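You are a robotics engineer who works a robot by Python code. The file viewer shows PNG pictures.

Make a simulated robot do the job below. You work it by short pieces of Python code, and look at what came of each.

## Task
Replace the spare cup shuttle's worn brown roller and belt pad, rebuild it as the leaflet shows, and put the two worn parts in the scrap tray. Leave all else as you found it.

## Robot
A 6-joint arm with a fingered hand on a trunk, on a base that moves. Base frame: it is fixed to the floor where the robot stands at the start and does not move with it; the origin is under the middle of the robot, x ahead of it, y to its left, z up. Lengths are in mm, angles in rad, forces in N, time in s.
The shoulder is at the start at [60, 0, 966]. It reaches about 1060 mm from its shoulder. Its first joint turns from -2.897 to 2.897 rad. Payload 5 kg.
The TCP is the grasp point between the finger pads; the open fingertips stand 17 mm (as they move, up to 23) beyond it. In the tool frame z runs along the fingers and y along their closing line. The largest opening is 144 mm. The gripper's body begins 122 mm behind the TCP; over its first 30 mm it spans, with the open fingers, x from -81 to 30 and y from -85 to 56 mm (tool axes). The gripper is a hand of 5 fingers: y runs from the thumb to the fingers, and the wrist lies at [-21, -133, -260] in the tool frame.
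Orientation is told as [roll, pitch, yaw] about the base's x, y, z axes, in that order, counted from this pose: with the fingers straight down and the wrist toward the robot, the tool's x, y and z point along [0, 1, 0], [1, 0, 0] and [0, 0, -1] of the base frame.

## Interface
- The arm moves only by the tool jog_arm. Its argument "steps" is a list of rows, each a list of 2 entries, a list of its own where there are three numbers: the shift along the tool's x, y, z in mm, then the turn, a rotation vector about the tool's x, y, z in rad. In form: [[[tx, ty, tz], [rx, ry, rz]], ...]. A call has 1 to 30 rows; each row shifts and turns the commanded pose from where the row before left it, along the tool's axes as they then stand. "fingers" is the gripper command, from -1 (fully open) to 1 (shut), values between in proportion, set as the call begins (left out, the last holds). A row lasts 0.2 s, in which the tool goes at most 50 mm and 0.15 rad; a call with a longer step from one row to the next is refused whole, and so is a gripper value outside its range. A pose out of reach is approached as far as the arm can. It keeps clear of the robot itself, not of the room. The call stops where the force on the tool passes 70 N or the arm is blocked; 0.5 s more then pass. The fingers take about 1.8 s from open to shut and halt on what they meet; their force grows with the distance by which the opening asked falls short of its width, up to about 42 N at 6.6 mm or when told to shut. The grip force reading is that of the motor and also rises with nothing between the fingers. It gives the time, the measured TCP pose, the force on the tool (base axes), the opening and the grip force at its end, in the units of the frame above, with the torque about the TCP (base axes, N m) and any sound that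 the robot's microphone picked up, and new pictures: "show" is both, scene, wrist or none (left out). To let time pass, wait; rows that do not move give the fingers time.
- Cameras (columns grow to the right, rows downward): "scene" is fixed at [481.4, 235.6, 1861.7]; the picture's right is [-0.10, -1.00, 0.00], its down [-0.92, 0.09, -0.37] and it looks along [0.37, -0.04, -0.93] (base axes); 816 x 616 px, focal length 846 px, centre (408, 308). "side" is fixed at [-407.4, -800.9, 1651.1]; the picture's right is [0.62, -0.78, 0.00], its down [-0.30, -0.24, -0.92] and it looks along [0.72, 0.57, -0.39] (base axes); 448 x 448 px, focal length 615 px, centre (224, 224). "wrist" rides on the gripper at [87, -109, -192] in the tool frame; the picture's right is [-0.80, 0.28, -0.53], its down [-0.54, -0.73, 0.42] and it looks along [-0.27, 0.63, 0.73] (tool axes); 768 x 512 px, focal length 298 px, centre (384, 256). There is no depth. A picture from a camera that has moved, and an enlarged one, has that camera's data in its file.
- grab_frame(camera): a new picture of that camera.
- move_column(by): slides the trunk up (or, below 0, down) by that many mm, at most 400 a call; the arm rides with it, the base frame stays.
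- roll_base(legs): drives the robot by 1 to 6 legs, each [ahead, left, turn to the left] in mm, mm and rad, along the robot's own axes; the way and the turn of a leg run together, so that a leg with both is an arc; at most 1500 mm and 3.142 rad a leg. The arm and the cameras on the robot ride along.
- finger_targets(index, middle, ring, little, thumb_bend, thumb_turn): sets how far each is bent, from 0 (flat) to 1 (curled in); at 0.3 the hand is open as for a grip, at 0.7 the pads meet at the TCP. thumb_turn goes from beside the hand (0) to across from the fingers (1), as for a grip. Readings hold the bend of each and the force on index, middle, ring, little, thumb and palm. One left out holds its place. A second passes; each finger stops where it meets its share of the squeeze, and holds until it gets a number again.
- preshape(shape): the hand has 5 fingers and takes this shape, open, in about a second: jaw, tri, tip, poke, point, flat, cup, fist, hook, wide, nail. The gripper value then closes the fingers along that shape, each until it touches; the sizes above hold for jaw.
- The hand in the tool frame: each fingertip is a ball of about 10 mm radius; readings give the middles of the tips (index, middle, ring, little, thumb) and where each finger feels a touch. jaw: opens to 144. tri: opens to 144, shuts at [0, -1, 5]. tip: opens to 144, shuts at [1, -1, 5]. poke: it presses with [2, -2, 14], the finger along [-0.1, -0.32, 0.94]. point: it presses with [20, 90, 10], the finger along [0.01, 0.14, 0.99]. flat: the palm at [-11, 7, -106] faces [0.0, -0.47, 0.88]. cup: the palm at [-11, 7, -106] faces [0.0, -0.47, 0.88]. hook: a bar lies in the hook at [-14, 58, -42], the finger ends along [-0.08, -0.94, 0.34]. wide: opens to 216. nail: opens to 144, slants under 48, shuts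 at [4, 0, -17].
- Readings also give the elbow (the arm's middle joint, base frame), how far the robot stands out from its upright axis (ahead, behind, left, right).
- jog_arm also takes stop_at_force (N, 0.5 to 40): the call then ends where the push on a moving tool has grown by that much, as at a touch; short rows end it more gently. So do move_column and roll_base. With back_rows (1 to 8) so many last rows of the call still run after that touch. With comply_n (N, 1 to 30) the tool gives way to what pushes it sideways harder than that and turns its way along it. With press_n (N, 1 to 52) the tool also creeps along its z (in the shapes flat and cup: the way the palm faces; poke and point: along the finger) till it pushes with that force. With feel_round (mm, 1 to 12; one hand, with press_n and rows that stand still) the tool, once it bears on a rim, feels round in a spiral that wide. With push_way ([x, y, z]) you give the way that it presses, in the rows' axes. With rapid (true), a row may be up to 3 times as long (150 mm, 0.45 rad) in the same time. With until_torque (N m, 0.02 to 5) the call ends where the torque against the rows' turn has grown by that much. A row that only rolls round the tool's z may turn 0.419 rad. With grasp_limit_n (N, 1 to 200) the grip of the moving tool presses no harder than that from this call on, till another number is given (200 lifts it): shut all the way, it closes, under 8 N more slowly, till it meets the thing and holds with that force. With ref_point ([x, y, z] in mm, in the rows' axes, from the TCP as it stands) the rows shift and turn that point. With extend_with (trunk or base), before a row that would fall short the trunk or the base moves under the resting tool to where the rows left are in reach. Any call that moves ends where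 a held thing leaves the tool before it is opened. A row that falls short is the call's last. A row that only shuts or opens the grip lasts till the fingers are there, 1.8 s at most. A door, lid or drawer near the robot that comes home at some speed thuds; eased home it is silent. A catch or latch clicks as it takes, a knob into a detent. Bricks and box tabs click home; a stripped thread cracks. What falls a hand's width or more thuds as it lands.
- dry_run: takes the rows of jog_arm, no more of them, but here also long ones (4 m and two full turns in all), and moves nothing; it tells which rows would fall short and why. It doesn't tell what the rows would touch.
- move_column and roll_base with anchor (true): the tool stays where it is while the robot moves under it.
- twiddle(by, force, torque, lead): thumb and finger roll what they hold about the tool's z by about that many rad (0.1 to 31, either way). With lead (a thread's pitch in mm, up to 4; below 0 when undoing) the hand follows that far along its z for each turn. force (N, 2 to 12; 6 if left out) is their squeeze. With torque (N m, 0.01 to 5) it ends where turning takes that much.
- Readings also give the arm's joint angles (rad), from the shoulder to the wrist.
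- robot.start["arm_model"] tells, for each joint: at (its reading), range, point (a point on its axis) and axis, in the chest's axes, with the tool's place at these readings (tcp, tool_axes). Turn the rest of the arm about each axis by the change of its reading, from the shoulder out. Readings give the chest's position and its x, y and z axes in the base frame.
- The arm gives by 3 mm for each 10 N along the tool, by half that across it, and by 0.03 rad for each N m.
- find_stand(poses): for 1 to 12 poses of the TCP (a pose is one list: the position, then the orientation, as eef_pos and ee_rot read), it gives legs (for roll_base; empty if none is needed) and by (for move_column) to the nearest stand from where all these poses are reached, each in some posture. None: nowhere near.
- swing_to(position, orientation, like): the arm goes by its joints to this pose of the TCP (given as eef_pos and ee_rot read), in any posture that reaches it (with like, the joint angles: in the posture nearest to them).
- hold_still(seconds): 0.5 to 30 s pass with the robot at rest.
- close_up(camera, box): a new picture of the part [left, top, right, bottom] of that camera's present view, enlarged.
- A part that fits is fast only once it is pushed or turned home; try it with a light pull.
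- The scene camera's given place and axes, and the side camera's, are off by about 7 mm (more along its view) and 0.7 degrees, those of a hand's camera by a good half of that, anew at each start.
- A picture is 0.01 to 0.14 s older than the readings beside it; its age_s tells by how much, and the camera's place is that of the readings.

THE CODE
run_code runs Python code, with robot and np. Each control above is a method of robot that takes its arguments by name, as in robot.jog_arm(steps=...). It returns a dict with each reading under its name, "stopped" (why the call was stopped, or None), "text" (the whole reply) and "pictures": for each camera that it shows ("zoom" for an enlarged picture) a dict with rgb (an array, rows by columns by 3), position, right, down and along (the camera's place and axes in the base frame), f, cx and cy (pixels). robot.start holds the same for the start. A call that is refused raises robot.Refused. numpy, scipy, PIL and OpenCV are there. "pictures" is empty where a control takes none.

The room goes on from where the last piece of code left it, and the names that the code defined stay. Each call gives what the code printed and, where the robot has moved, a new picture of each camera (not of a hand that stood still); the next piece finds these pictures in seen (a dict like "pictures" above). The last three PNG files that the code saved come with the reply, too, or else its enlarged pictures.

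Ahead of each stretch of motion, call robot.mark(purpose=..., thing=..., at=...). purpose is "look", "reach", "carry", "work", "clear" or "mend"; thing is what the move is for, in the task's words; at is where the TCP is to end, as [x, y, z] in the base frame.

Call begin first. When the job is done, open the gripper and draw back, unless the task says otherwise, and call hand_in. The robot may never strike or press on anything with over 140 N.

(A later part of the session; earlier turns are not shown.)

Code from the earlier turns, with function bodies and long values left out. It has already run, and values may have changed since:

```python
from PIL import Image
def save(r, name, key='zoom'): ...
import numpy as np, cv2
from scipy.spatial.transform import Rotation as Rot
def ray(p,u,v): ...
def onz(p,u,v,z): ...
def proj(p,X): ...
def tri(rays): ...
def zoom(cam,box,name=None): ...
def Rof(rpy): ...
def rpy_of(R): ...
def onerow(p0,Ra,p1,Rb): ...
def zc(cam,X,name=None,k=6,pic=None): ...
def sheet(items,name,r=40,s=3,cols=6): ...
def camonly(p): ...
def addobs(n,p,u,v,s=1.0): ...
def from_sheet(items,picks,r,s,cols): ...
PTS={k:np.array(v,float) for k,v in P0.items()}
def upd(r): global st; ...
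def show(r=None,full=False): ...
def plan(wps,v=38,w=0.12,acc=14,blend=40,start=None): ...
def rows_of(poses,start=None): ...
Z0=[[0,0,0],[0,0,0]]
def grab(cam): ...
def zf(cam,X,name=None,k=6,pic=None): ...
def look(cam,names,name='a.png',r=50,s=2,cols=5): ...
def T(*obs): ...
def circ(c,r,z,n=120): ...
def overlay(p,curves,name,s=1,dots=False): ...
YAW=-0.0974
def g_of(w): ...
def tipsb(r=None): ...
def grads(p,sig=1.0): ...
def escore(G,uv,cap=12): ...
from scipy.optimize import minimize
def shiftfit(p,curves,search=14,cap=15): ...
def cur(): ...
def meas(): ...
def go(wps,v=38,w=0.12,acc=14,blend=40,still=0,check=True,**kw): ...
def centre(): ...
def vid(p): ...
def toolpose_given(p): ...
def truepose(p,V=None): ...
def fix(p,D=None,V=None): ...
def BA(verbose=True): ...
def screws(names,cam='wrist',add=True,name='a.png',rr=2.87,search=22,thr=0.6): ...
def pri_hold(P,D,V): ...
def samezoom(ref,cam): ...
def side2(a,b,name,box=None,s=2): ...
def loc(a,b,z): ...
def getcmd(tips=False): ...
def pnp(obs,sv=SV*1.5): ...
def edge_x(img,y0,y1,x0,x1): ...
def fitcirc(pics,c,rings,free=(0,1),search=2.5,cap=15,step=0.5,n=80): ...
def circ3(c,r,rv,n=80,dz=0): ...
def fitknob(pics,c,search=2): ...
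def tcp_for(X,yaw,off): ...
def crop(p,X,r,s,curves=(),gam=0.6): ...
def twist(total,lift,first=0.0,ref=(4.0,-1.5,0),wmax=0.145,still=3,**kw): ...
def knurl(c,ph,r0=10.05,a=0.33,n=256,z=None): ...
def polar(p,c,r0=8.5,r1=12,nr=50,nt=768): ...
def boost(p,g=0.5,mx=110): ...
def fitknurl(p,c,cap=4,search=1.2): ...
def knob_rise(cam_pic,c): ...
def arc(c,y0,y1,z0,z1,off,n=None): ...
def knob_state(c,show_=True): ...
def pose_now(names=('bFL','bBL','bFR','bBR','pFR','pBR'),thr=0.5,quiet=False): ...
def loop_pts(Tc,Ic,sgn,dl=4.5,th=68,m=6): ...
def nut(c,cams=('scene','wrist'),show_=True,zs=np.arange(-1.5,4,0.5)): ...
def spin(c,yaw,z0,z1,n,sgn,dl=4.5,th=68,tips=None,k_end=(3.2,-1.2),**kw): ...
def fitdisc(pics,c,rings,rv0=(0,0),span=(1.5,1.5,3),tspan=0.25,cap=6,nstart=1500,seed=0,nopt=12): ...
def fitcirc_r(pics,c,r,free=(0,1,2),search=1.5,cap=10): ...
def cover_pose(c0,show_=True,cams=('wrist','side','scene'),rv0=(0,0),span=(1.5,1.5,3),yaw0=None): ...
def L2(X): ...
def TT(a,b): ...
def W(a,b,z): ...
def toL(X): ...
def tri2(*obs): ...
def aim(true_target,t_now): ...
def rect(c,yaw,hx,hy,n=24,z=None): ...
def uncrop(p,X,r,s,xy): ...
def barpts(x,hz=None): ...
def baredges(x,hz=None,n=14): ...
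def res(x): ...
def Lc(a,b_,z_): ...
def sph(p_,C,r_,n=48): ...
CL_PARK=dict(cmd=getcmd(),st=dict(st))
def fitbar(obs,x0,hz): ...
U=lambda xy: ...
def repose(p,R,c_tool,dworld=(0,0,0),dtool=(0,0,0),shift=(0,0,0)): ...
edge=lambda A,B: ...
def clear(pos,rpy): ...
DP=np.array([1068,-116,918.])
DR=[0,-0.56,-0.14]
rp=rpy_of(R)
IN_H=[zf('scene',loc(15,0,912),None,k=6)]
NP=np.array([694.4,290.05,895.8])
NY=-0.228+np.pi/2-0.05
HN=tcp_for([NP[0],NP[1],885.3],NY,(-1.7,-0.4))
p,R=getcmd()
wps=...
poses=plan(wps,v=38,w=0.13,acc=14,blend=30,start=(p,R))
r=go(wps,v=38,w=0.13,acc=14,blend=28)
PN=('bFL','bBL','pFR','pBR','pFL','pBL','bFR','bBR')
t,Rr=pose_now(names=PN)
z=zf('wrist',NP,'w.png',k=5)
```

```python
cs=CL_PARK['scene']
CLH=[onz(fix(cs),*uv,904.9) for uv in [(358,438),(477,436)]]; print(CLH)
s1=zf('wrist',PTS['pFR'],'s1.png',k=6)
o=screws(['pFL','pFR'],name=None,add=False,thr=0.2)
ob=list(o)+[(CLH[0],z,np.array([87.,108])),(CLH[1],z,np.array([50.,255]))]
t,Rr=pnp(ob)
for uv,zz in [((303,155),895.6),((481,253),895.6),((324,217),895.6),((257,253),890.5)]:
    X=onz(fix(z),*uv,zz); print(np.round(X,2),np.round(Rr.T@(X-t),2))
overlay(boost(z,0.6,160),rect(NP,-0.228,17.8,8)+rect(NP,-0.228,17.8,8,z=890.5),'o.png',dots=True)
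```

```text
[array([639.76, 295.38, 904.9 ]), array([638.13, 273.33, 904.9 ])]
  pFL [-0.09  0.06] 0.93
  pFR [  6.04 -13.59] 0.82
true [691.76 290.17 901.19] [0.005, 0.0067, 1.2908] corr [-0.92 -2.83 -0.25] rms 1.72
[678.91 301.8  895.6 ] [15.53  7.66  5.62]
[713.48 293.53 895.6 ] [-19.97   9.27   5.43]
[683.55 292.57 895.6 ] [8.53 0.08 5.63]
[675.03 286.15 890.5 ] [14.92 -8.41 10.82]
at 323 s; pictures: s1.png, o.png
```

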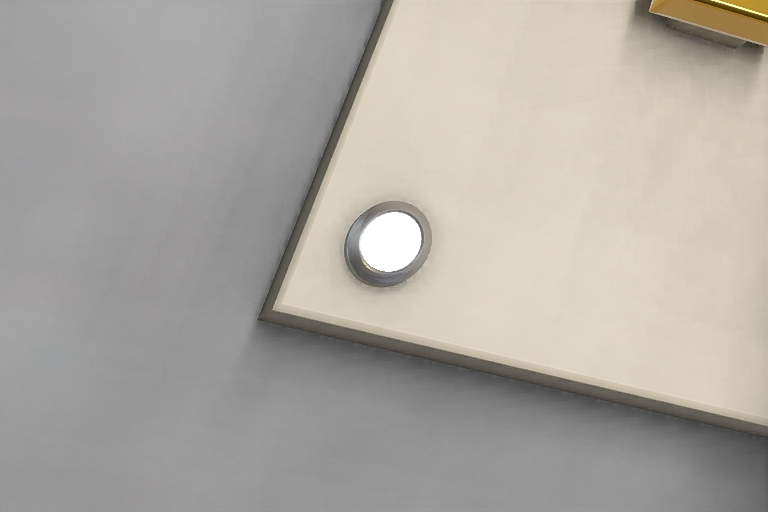

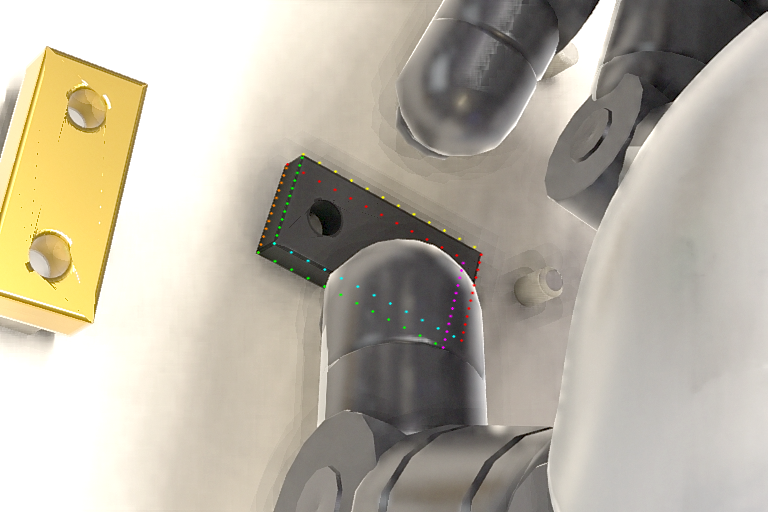

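```python
rp=[0,0,NY]
c=aim(HN+[0,0,-2.0],t); print(c)
r=go([(c+[0,0,7],rp)],v=6,acc=4)
r=go([(c,rp)],v=1.8,acc=2,stop_at_force=2.0); print(r.get('touch'),getcmd()[0])
def pose_board():
    o=screws(['pFL','pFR'],name=None,add=False,thr=0.6); ob=list(o)
    zc=zf('wrist',(CLH[0]+CLH[1])/2,None,k=5)
    for H_ in CLH:
        d,s=shiftfit(zc,[circ(H_,2.9,H_[2],30)],16); print('  hole',d,round(s,2))
        if s>0.5: ob.append((H_,zc,proj(fix(zc),H_)+d))
    return pnp(ob)
t,Rr=pose_board(); print('pad top centre in tool',Rr.T@(NP-t))
z=zf('wrist',NP,None,k=6); overlay(boost(z,0.6,160),rect(NP,-0.228,17.8,8),'o.png',dots=True)
b=zf('side',NP,None,k=6); Image.fromarray(crop(b,NP,90,5)).save('c.png')
```

```text
[693.86 291.23 881.11]
t 324.3 pos [695.4, 291.7, 888.6] rot [-0.002, 0.0, 1.289] F [0.4, 0.8, 0.3] T [-0.04, 0.0, 0.06] w 18.5 gf 0.0 stop None
  ff [0.1, 0.0, 0.1, 0.0, 0.1, 0.1] tips [[4.5, 20.6, -16.8], [-11.8, -5.8, -67.4], [-35.2, -10.1, -79.4], [-52.3, -10.9, -88.1], [2.9, -19.9, -17.4]]
t 326.0 pos [694.4, 291.5, 883.4] rot [-0.002, 0.0, 1.289] F [0.5, -0.2, 1.7] T [0.03, 0.03, -0.01] w 18.7 gf 0.1 stop stopped in row 5: the force on the tool changed by as much as was asked; the commanded pose now lies on the row's line, as far along as the tool got
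  ff [1.3, 0.0, 0.1, 0.0, 0.1, 0.0] tips [[3.5, 18.9, -16.5], [-11.8, -5.8, -67.4], [-35.2, -10.1, -79.4], [-52.3, -10.9, -88.1], [2.9, -19.9, -17.4]]
[[9.6, 14.5, -5.0], None, None, None, None] [693.95 291.15 884.  ]
  pFL [ 3.36 -3.98] 0.94
  pFR [  5.76 -17.28] 0.81
  hole [ -0.79 -10.88] 0.61
  hole [  0.05 -13.81] 0.62
true [692.91 291.32 884.27] [0.0035, 0.0045, 1.2897] corr [-0.27 -1.7  -0.01] rms 1.61
pad top centre in tool [ -1.74  -0.85 -11.53]
at 326 s; pictures: scene, wrist, side, o.png, c.png
```

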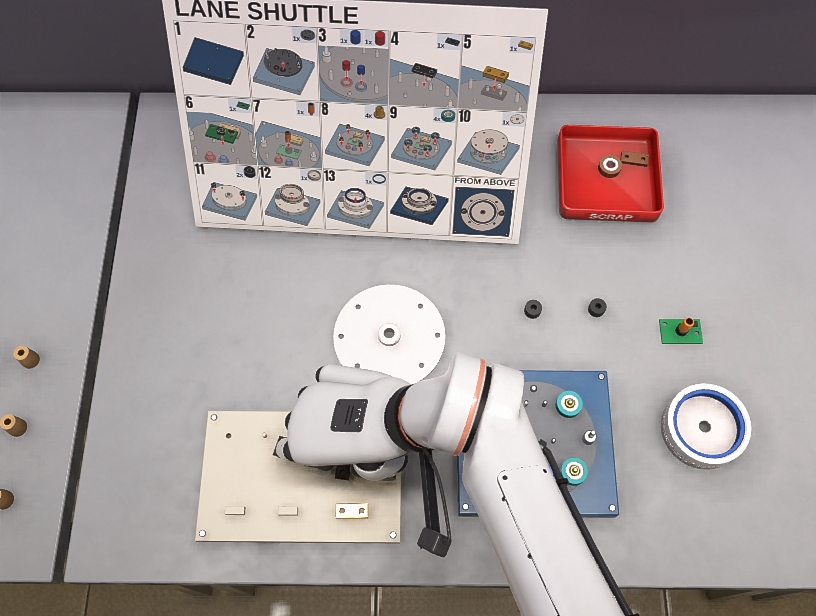

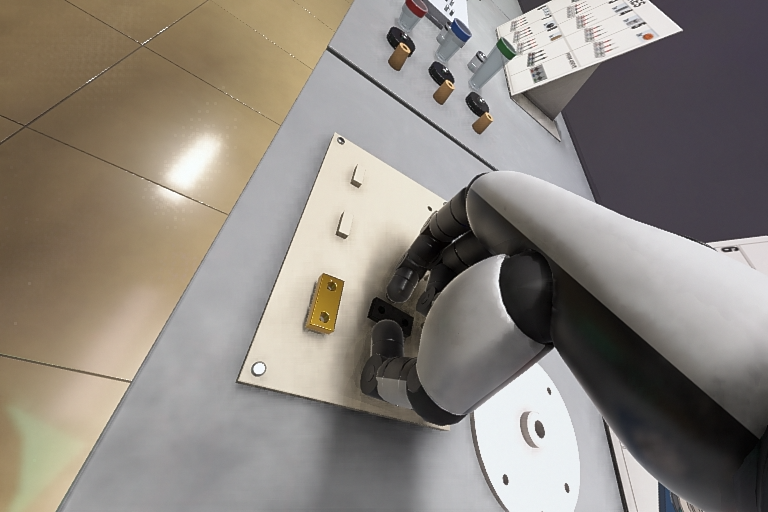

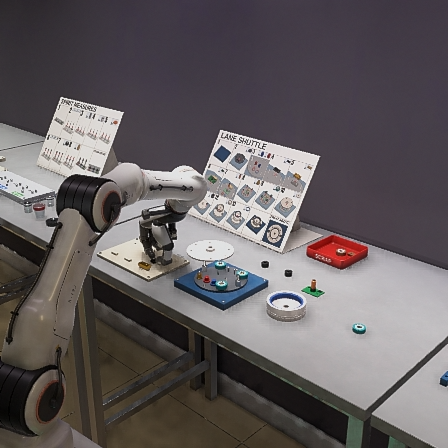

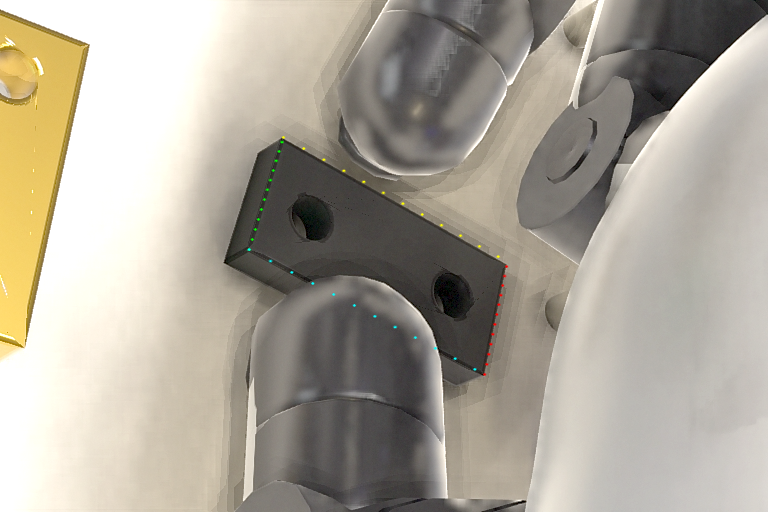

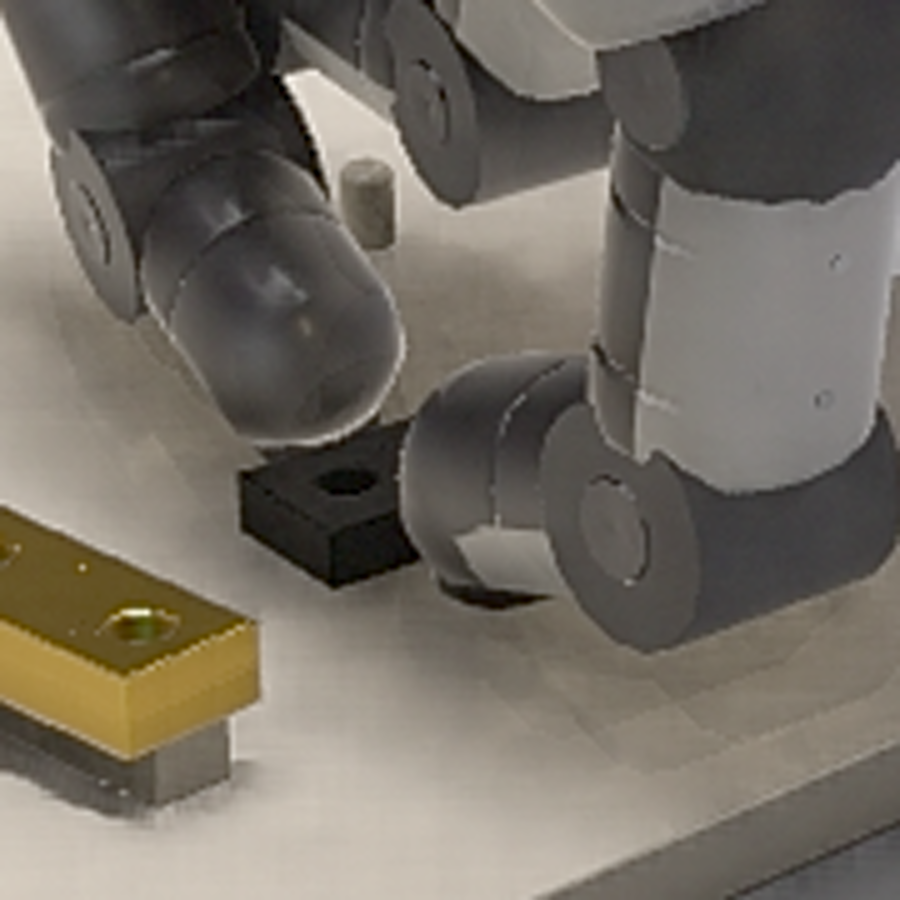

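```python
r=upd(robot.jog_arm(steps=[Z0]*7,fingers=1.0,grasp_limit_n=5)); show(r); print(r.get('touch'))
robot.mark(purpose='carry',thing='new belt pad',at=[float(x) for x in loc(39.8,2,905)])
p,R=getcmd()
r=go([(p+[0,0,16],rp)],v=6,acc=3); print(r.get('touch'))
t,Rr=pose_board()
z=zf('wrist',NP+[0,0,16],None,k=6); Image.fromarray(boost(z,0.6,160)['rgb'].astype(np.uint8)).save('o.png')
b=zf('side',NP,None,k=6); Image.fromarray(crop(b,NP+[0,0,15],90,5)).save('c.png')
```

```text
t 327.9 pos [694.4, 291.6, 883.5] rot [-0.002, 0.0, 1.289] F [0.4, 0.1, 0.7] T [0.02, 0.01, 0.01] w 10.2 gf 5.0 stop None
  ff [4.3, 0.1, 0.0, 0.1, 3.4, 0.0] tips [[4.8, 14.9, -16.5], [-12.2, -4.8, -80.5], [-35.4, -6.9, -90.0], [-52.7, -9.6, -98.5], [3.3, -17.0, -17.9]]
[[2.2, 6.3, -10.3], None, None, None, [2.5, -9.7, -10.9]]
t 329.3 pos [694.2, 290.3, 899.8] rot [-0.003, 0.0, 1.289] F [-0.5, 0.7, -0.1] T [0.03, 0.0, -0.01] w 9.6 gf 5.4 stop None
  ff [3.5, 0.1, 0.2, 0.0, 3.4, 0.0] tips [[5.2, 14.1, -15.8], [-12.2, -4.8, -80.5], [-35.4, -6.9, -90.0], [-52.7, -9.6, -98.5], [3.3, -17.0, -17.9]]
[[2.5, 6.8, -8.7], None, None, None, [1.6, -9.0, -10.9]]
  pFL [7.39 0.15] 0.93
  pFR [13.26 -9.3 ] 0.82
  hole [ 4.79 -4.72] 0.66
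  hole [ 5.   -8.71] 0.65
true [692.79 290.49 900.65] [0.0021, 0.0058, 1.2901] corr [-0.97 -1.22  0.16] rms 1.82
at 329 s; pictures: scene, wrist, side, o.png, c.png
```

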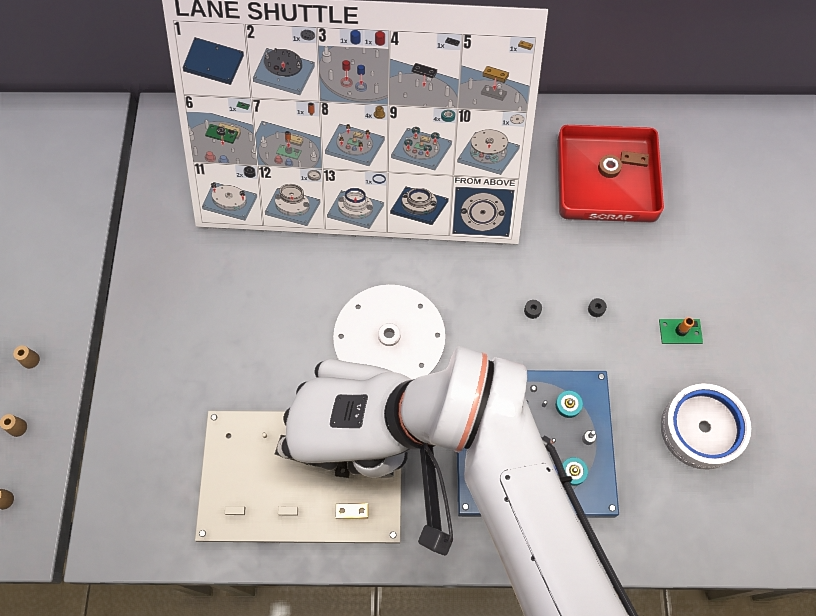

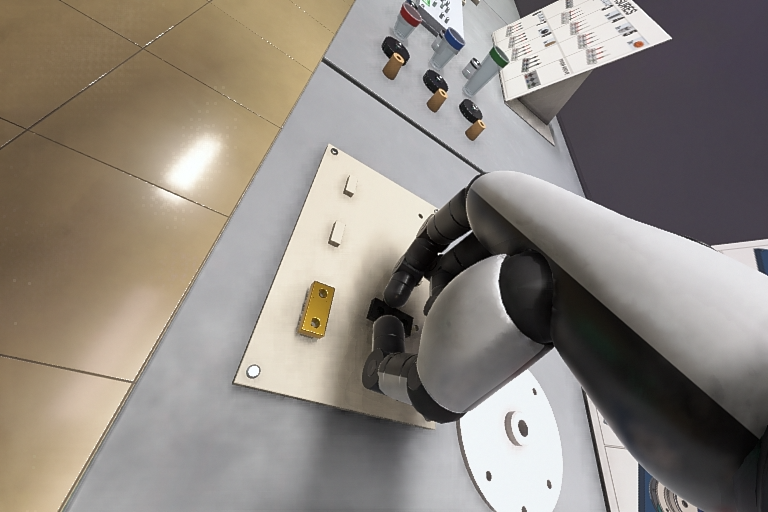

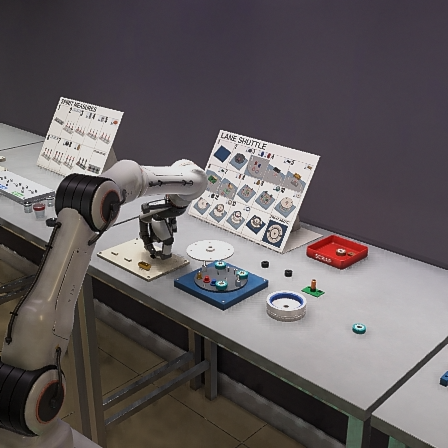

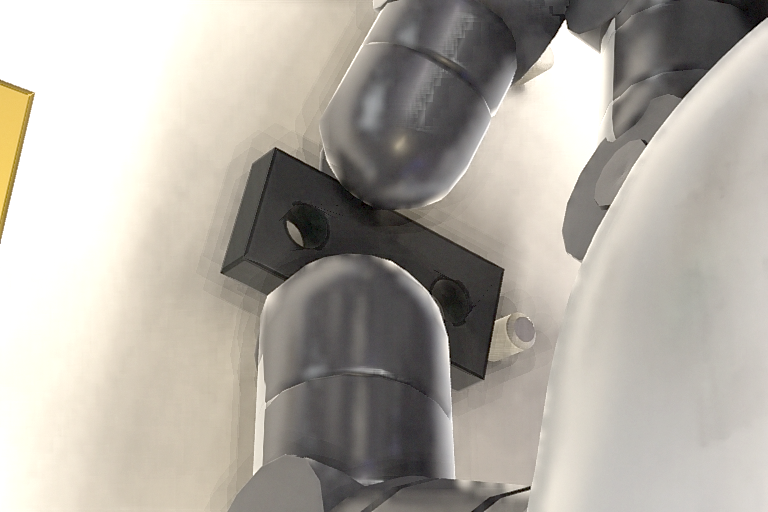

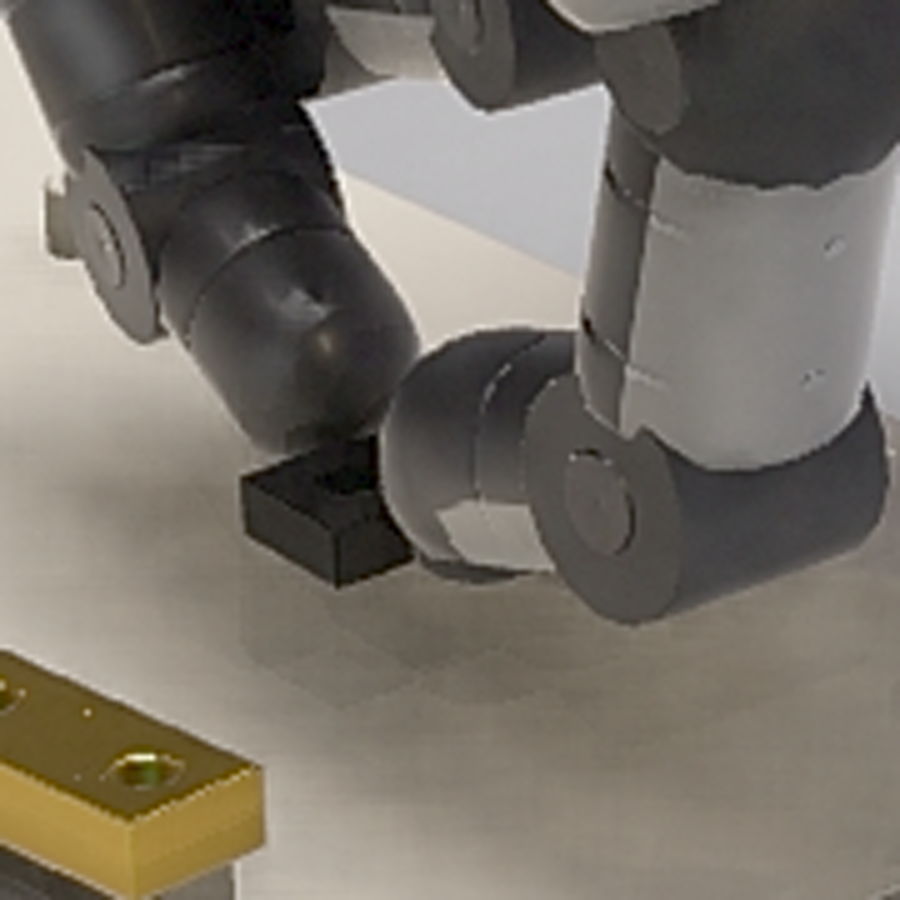

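```python
a=IN_H[0]
Image.fromarray(np.hstack([crop(a,loc(39.3,11.3,921),30,8),crop(a,loc(39.3,-10.7,921),30,8)])).save('pins.png')
PINL=loc(39.3,11.45,921.1); PINR=loc(39.4,-10.7,921.1)
for P_ in (PINL,PINR):
    c_,s_=fitcirc([a],P_,[(1.35,0)],search=1.5,step=0.25); print(toL(c_),s_)
PM=(PINL+PINR)/2
YP2=YAW-0.06
H=tcp_for([PM[0],PM[1],921.3],YP2,(-1.7,-1.3))
p,R=getcmd()
r=go([(p+[0,0,45],rpy_of(R)),([715,180,965],[0,0,0.6]),(H+[0,0,32],[0,0,YP2]),(H,[0,0,YP2])],v=30,w=0.12,acc=10,blend=22); print(r.get('touch'))
t,Rr=pose_now(); print(toL(t))
z=zf('wrist',PM+[0,0,6],None,k=6); Image.fromarray(boost(z,0.6,140)['rgb'].astype(np.uint8)).save('o.png')
b=zf('side',PM,None,k=6); Image.fromarray(crop(b,PM+[0,0,3],75,6)).save('c.png')
```

```text
[ 39.15  11.3  921.1 ] 0.93166533644583
[ 39.22 -10.66 921.1 ] 0.9479181656102227
t 333.2 pos [742.3, 66.6, 922.3] rot [0.0, 0.003, -0.153] F [-1.1, 0.7, 0.0] T [-0.03, 0.02, 0.0] w 9.5 gf 4.6 stop None
  ff [3.3, 0.0, 0.0, 0.0, 3.3, 0.0] tips [[5.2, 14.1, -15.8], [-12.2, -4.8, -80.5], [-35.4, -6.9, -90.0], [-52.7, -9.6, -98.5], [3.3, -17.0, -17.9]]
[[-0.2, 6.9, -7.7], None, None, None, [-1.3, -8.8, -8.1]]
['bFL', 'bBL', 'pBR'] true [741.82  66.7  922.87] [0.0003, 0.0055, -0.1538] corr [-0.76 -1.21  0.77] rms 0.12
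[ 41.65   2.44 922.87]
at 333 s; pictures: scene, wrist, side, pins.png, o.png, c.png
```

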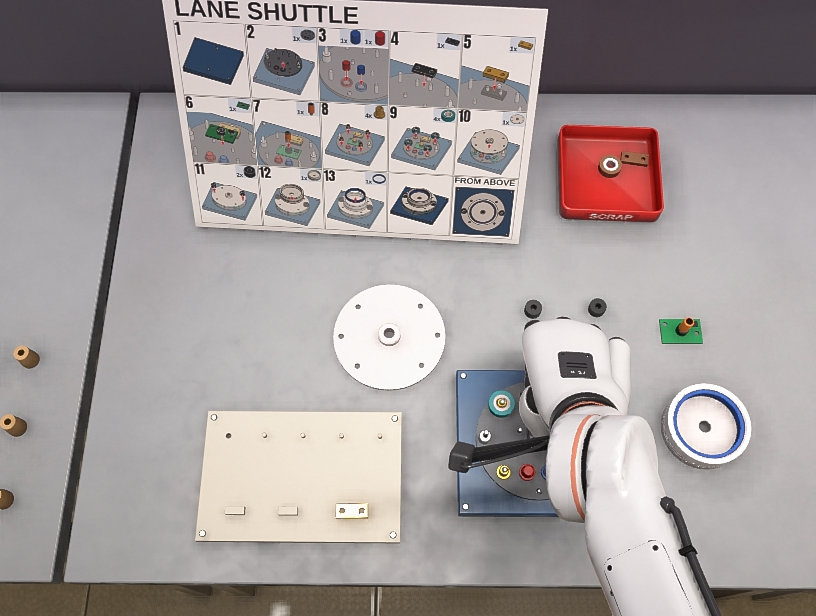

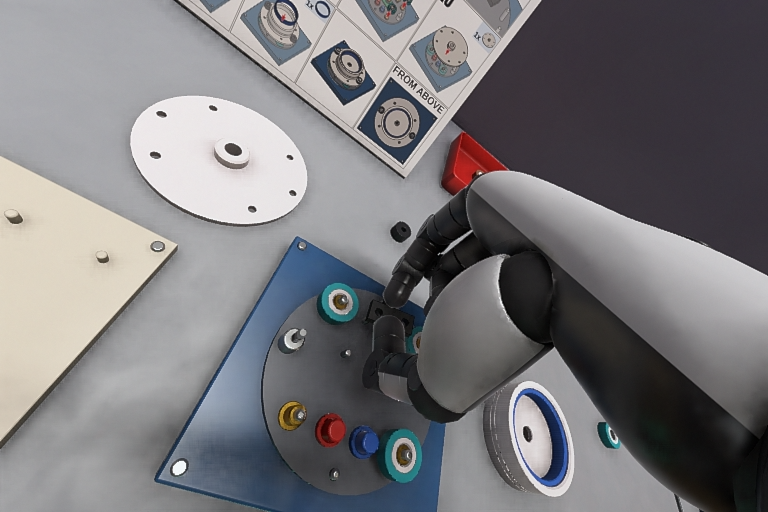

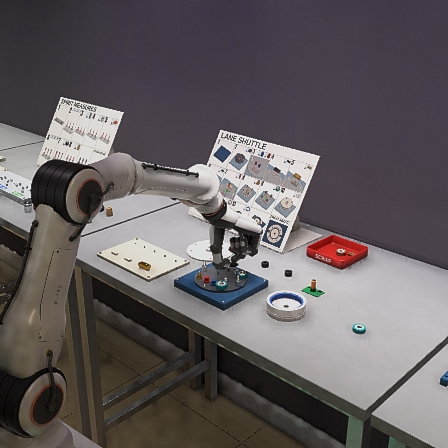

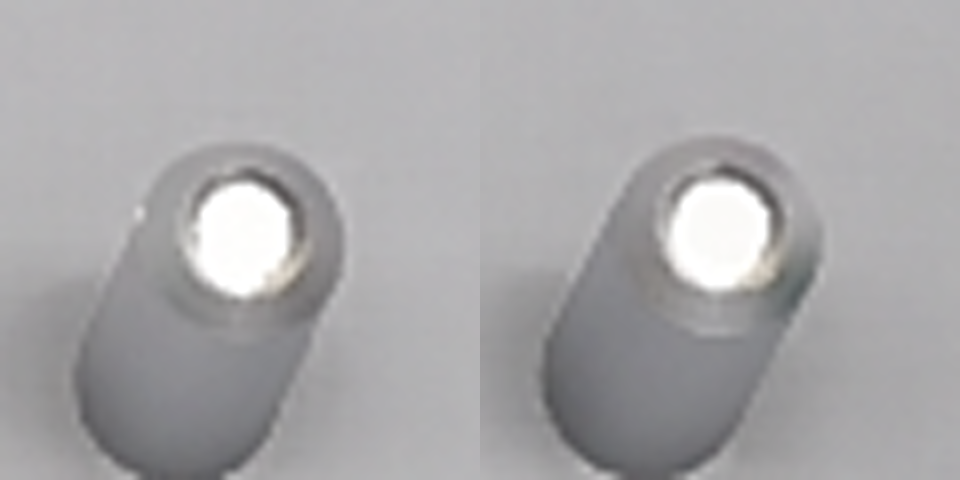

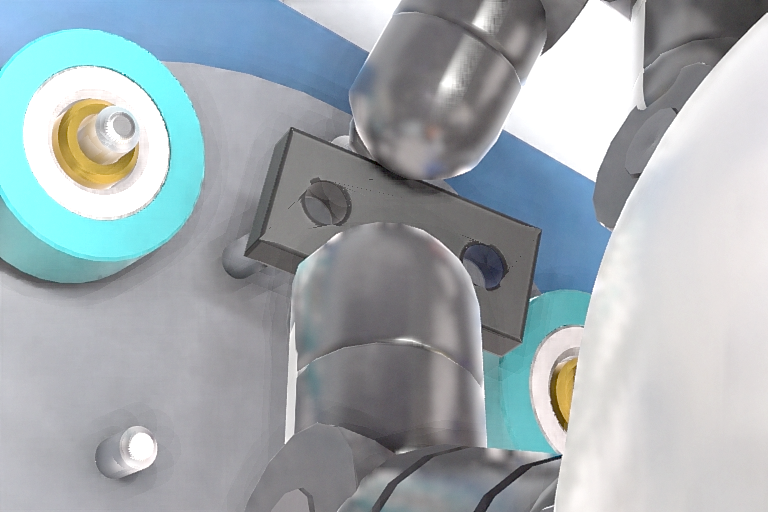

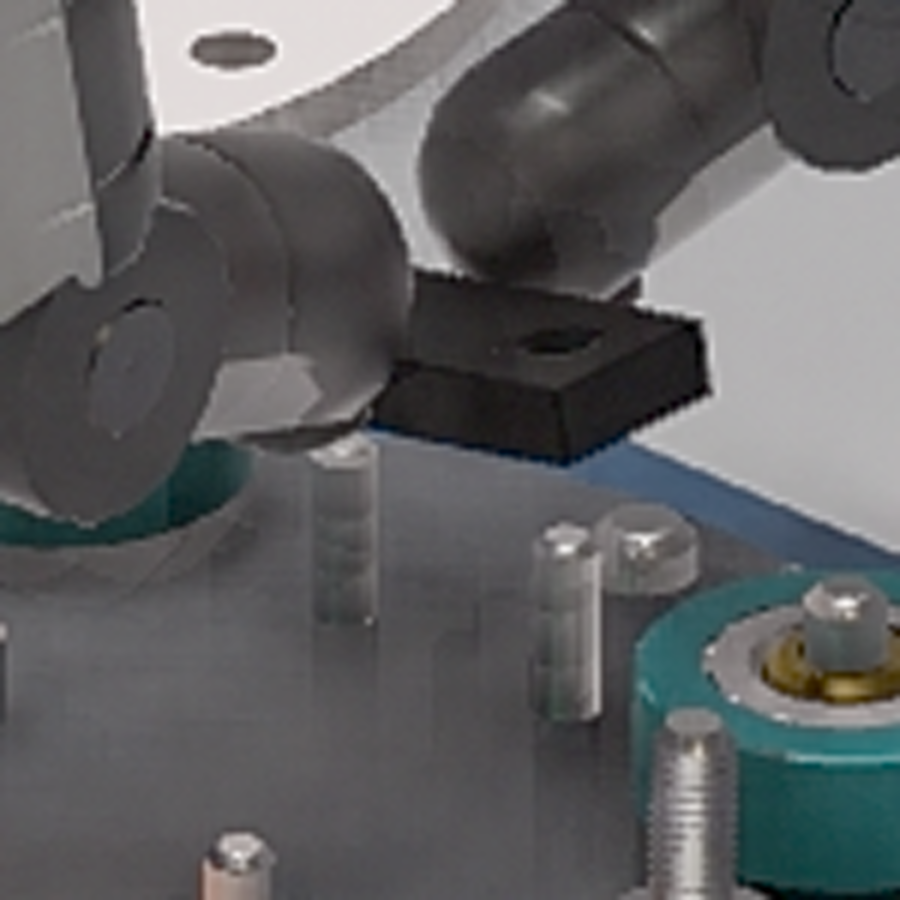

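```python
U=lambda xy: uncrop(b,PM+[0,0,3],75,6,xy)
obs=[(b,U((556,388)),(-1,-1,1)),(b,U((566,465)),(-1,-1,-1)),(b,U((702,319)),(1,-1,1)),(b,U((712,393)),(1,-1,-1)),(b,U((560,340)),(0,-10.9,1)),
     (z,(292,127),(1,1,1)),(z,(541,229),(1,-1,1)),(z,(522,342),(-1,-1,1)),(z,(502,355),(-1,-1,-1)),(z,(245,255),(-1,1,-1)),(z,(261,238),(-1,1,1)),(z,(485,265),(0,-10.9,1)),(z,(328,202),(0,10.9,1))]
XB,e=fitbar(obs,[39.4,0,930,-0.2,0,0],2.65); print(XB,e)
def refine_bar(x0,hz,views,edges_by_view):
    Gs=[grads(boost(v_,0.6,140)) for v_ in views]; Fs=[fix(v_) for v_ in views]
    def sc(x):
        E=baredges(x,hz,n=30); s=[]
        for G,F,ed in zip(Gs,Fs,edges_by_view):
            for i,lo,hi in ed:
                c_=E[i]; c_=c_[int(lo*len(c_)):max(int(hi*len(c_)),int(lo*len(c_))+3)]
                s.append(escore(G,proj(F,c_),25))
        return -np.mean(s)
    sim=np.vstack([x0,x0+np.diag([.3,.3,.3,.02,.02,.02])])
    s_=minimize(sc,x0,method='Nelder-Mead',options=dict(initial_simplex=sim,xatol=.005,fatol=1e-4,maxfev=1500)); return s_.x,-s_.fun
P=barpts(XB)
print('hole bottoms',toL(P(0,10.9,-2.65)),toL(P(0,-10.9,-2.65)))
overlay(boost(z,0.6,140),baredges(XB,2.65),'o.png',dots=True)
Image.fromarray(crop(b,PM+[0,0,3],75,6,baredges(XB,2.65)+[circ(loc(39.2,11.3,920),2.4,920,20),circ(loc(39.2,-10.66,920),2.4,920,20)])).save('c.png')
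```

```text
[ 39.85   1.14 931.34  -0.16   0.01   0.03] [ 0.4  0.8  0.  -0.6 -0.   0.5 -0.5 -0.4 -0.6  0.4 -0.4 -0.3  0.3  0.1  0.5  0.1  0.6 -0.   0.2 -0.6 -0.1  0.2 -0.6 -0.1  0.   0. ]
hole bottoms [ 39.49  11.48 926.99] [ 40.17 -10.03 930.45]
at 333 s; pictures: o.png, c.png
```

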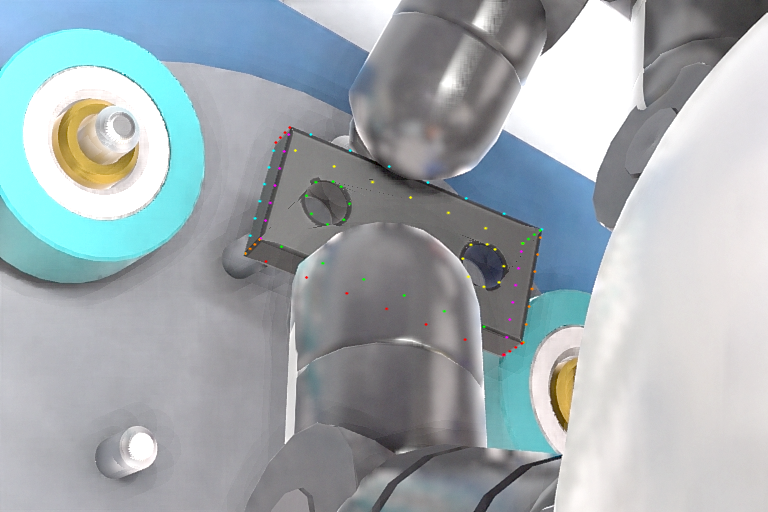

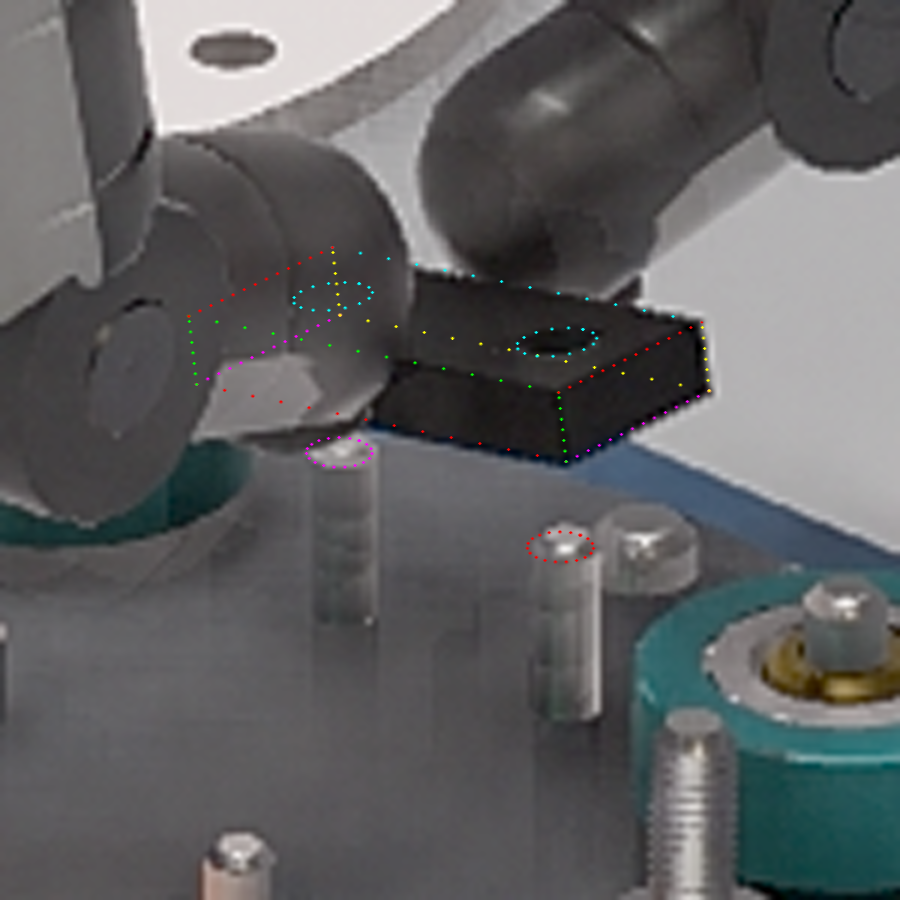

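```python
def barRC(x):
    return Rot.from_euler('z',YAW).as_matrix()@Rot.from_euler('zxy',np.array(x[3:6])[[2,0,1]]).as_matrix(), loc(x[0],x[1],x[2])
def retarget(x_now,x_tgt,t_true):
    Ro,Co=barRC(x_now); Rt,Ct_=barRC(x_tgt); D=Rt@Ro.T
    p_,R_=getcmd()
    return Ct_+D@(t_true-Co)+(p_-t_true), D@R_
pn,Rn=retarget(XB,[39.35,0.15,925.6,0,0,0.003],t); print(pn,rpy_of(Rn),getcmd()[0])
r=go([(pn+[0,0,2.5],rpy_of(Rn)),(pn,rpy_of(Rn))],v=4,w=0.05,acc=3,blend=1); print(r.get('touch'))
t,Rr=pose_now(); print(toL(t))
z=zf('wrist',PM+[0,0,4],None,k=6)
b=zf('side',PM,None,k=6)
Image.fromarray(boost(z,0.6,140)['rgb'].astype(np.uint8)).save('o.png'); Image.fromarray(crop(b,PM+[0,0,3],75,6)).save('c.png')
```

```text
[740.87  66.66 915.59] [ 0.16  0.   -0.18] [741.2   66.35 921.  ]
t 334.6 pos [740.0, 67.8, 915.1] rot [0.162, -0.004, -0.183] F [-0.8, -0.3, -1.0] T [0.0, 0.0, -0.01] w 8.7 gf 5.4 stop None
  ff [4.0, 0.0, 0.1, 0.1, 3.9, 0.0] tips [[3.4, 13.2, -16.2], [-12.3, -3.5, -81.3], [-35.2, -6.8, -90.8], [-52.7, -9.6, -98.5], [3.3, -17.0, -17.9]]
[[-1.1, 7.4, -8.6], None, None, None, [-3.0, -8.5, -6.7]]
['bFL', 'bBL', 'pBR'] true [741.39  66.89 917.04] [0.1566, -0.0019, -0.1842] corr [-0.9  -0.17  0.94] rms 0.49
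[ 41.21   2.59 917.04]
at 335 s; pictures: scene, wrist, side, o.png, c.png
```

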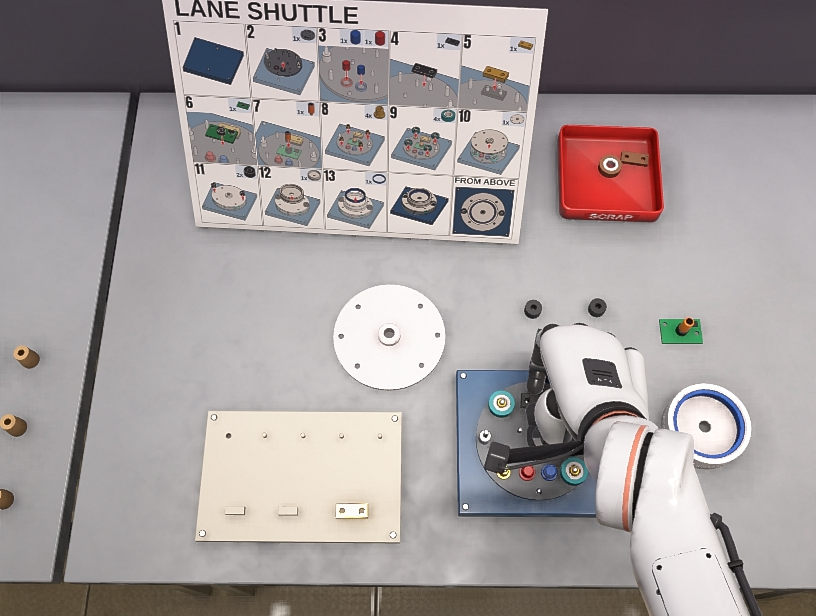

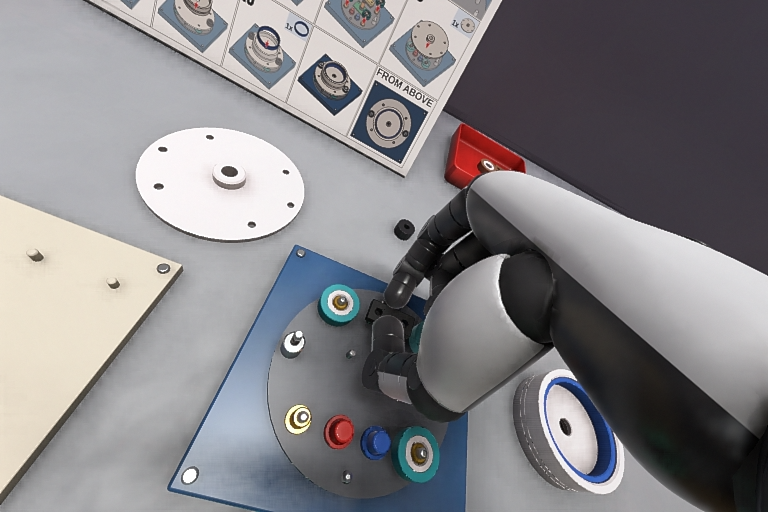

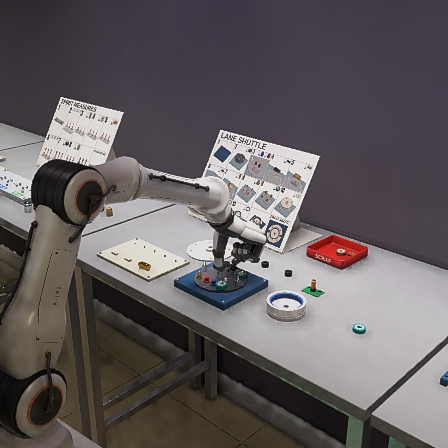

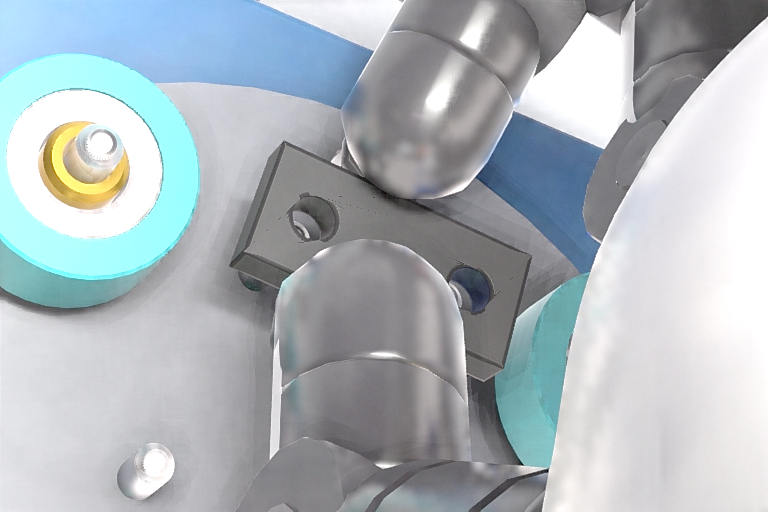

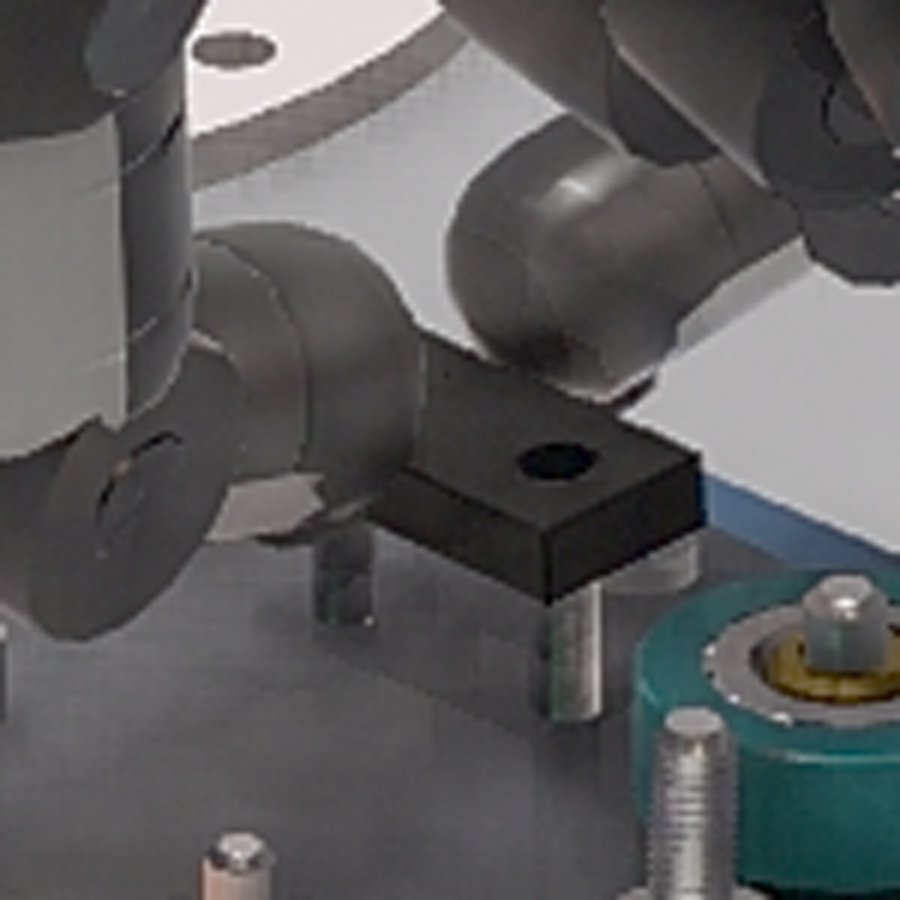

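```python
obs=[(b,U((544,531)),(-1,-1,1)),(b,U((547,604)),(-1,-1,-1)),(b,U((702,455)),(1,-1,1)),(b,U((706,528)),(1,-1,-1)),(b,U((557,461)),(0,-10.9,1)),
     (z,(284,141),(1,1,1)),(z,(532,254),(1,-1,1)),(z,(503,369),(-1,-1,1)),(z,(484,381),(-1,-1,-1)),(z,(229,265),(-1,1,-1)),(z,(245,251),(-1,1,1)),(z,(470,290),(0,-10.9,1)),(z,(314,219),(0,10.9,1))]
XB,e=fitbar(obs,[39.4,0,925,0,0,0],2.65); print(XB,e)
P=barpts(XB)
print('hole bottoms',toL(P(0,10.9,-2.65)),toL(P(0,-10.9,-2.65)))
for n,uv,zz in [('BL',(101,143),926.5),('pcbL',(154,463),915.3)]: print(n,toL(onz(fix(z),*uv,zz)))
overlay(boost(z,0.6,140),baredges(XB,2.65)+[circ(loc(39.2,11.3,921),1.4,921,30),circ(loc(39.2,-10.66,921),1.4,921,30)],'o.png',dots=True)
```

```text
[ 39.19  -0.06 924.26  -0.02  -0.05  -0.06] [ 0.2  0.5  0.1 -0.8  0.1  0.3 -0.1 -1.  -0.2  0.5 -0.3 -0.  -0.3  1.1  0.2  0.1  0.4 -0.2  0.4 -0.1 -0.3  0.  -0.5 -0.2  0.4 -0.2]
hole bottoms [ 39.99  10.77 921.43] [ 38.63 -10.98 921.79]
BL [ 38.46  39.29 926.5 ]
pcbL [  8.19  19.49 915.3 ]
at 335 s; pictures: o.png
```

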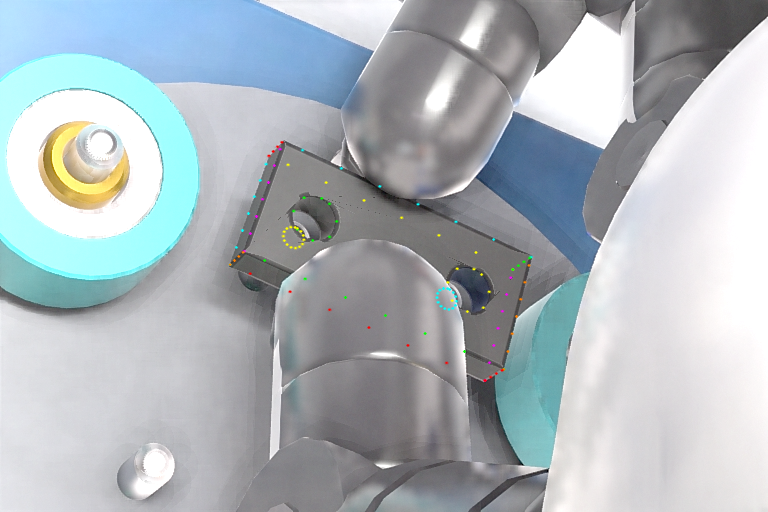

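```python
pn,Rn=retarget(XB,[39.25,0.25,924.3,-0.01,-0.03,0.0],t); print(pn,rpy_of(Rn),getcmd()[0])
robot.mark(purpose='work',thing='new belt pad',at=[float(x) for x in pn+[0,0,-10]])
r=go([(pn,rpy_of(Rn)),(pn+[0,0,-6],rpy_of(Rn))],v=1.5,w=0.04,acc=1.5,blend=0.3,stop_at_force=2.0); print(r.get('touch'))
t,Rr=pose_now(); print(toL(t))
z=zf('wrist',PM+[0,0,0],None,k=6)
b=zf('side',PM,None,k=6)
Image.fromarray(boost(z,0.6,140)['rgb'].astype(np.uint8)).save('o.png'); Image.fromarray(crop(b,PM+[0,0,3],75,6)).save('c.png')
```

```text
[740.61  67.19 915.58] [ 0.17  0.02 -0.12] [740.8   66.7  915.55]
t 336.5 pos [741.1, 65.8, 912.4] rot [0.166, 0.019, -0.129] F [-0.2, 0.2, 1.0] T [0.02, 0.01, 0.02] w 8.7 gf 4.8 stop stopped in row 7: the force on the tool changed by as much as was asked; the commanded pose now lies on the row's line, as far along as the tool got
  ff [4.2, 0.0, 0.0, 0.0, 4.2, 0.0] tips [[3.4, 13.2, -16.2], [-12.3, -3.5, -81.3], [-35.2, -6.8, -90.8], [-52.7, -9.6, -98.5], [3.2, -16.6, -16.6]]
[[-0.4, 6.6, -8.0], None, None, None, [-2.5, -8.4, -7.7]]
['bFL', 'bBL', 'pBR'] true [741.13  66.62 913.63] [0.1604, 0.0183, -0.1281] corr [ 0.08 -0.4   0.9 ] rms 0.23
[ 40.98   2.29 913.63]
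at 337 s; pictures: scene, wrist, side, o.png, c.png
```

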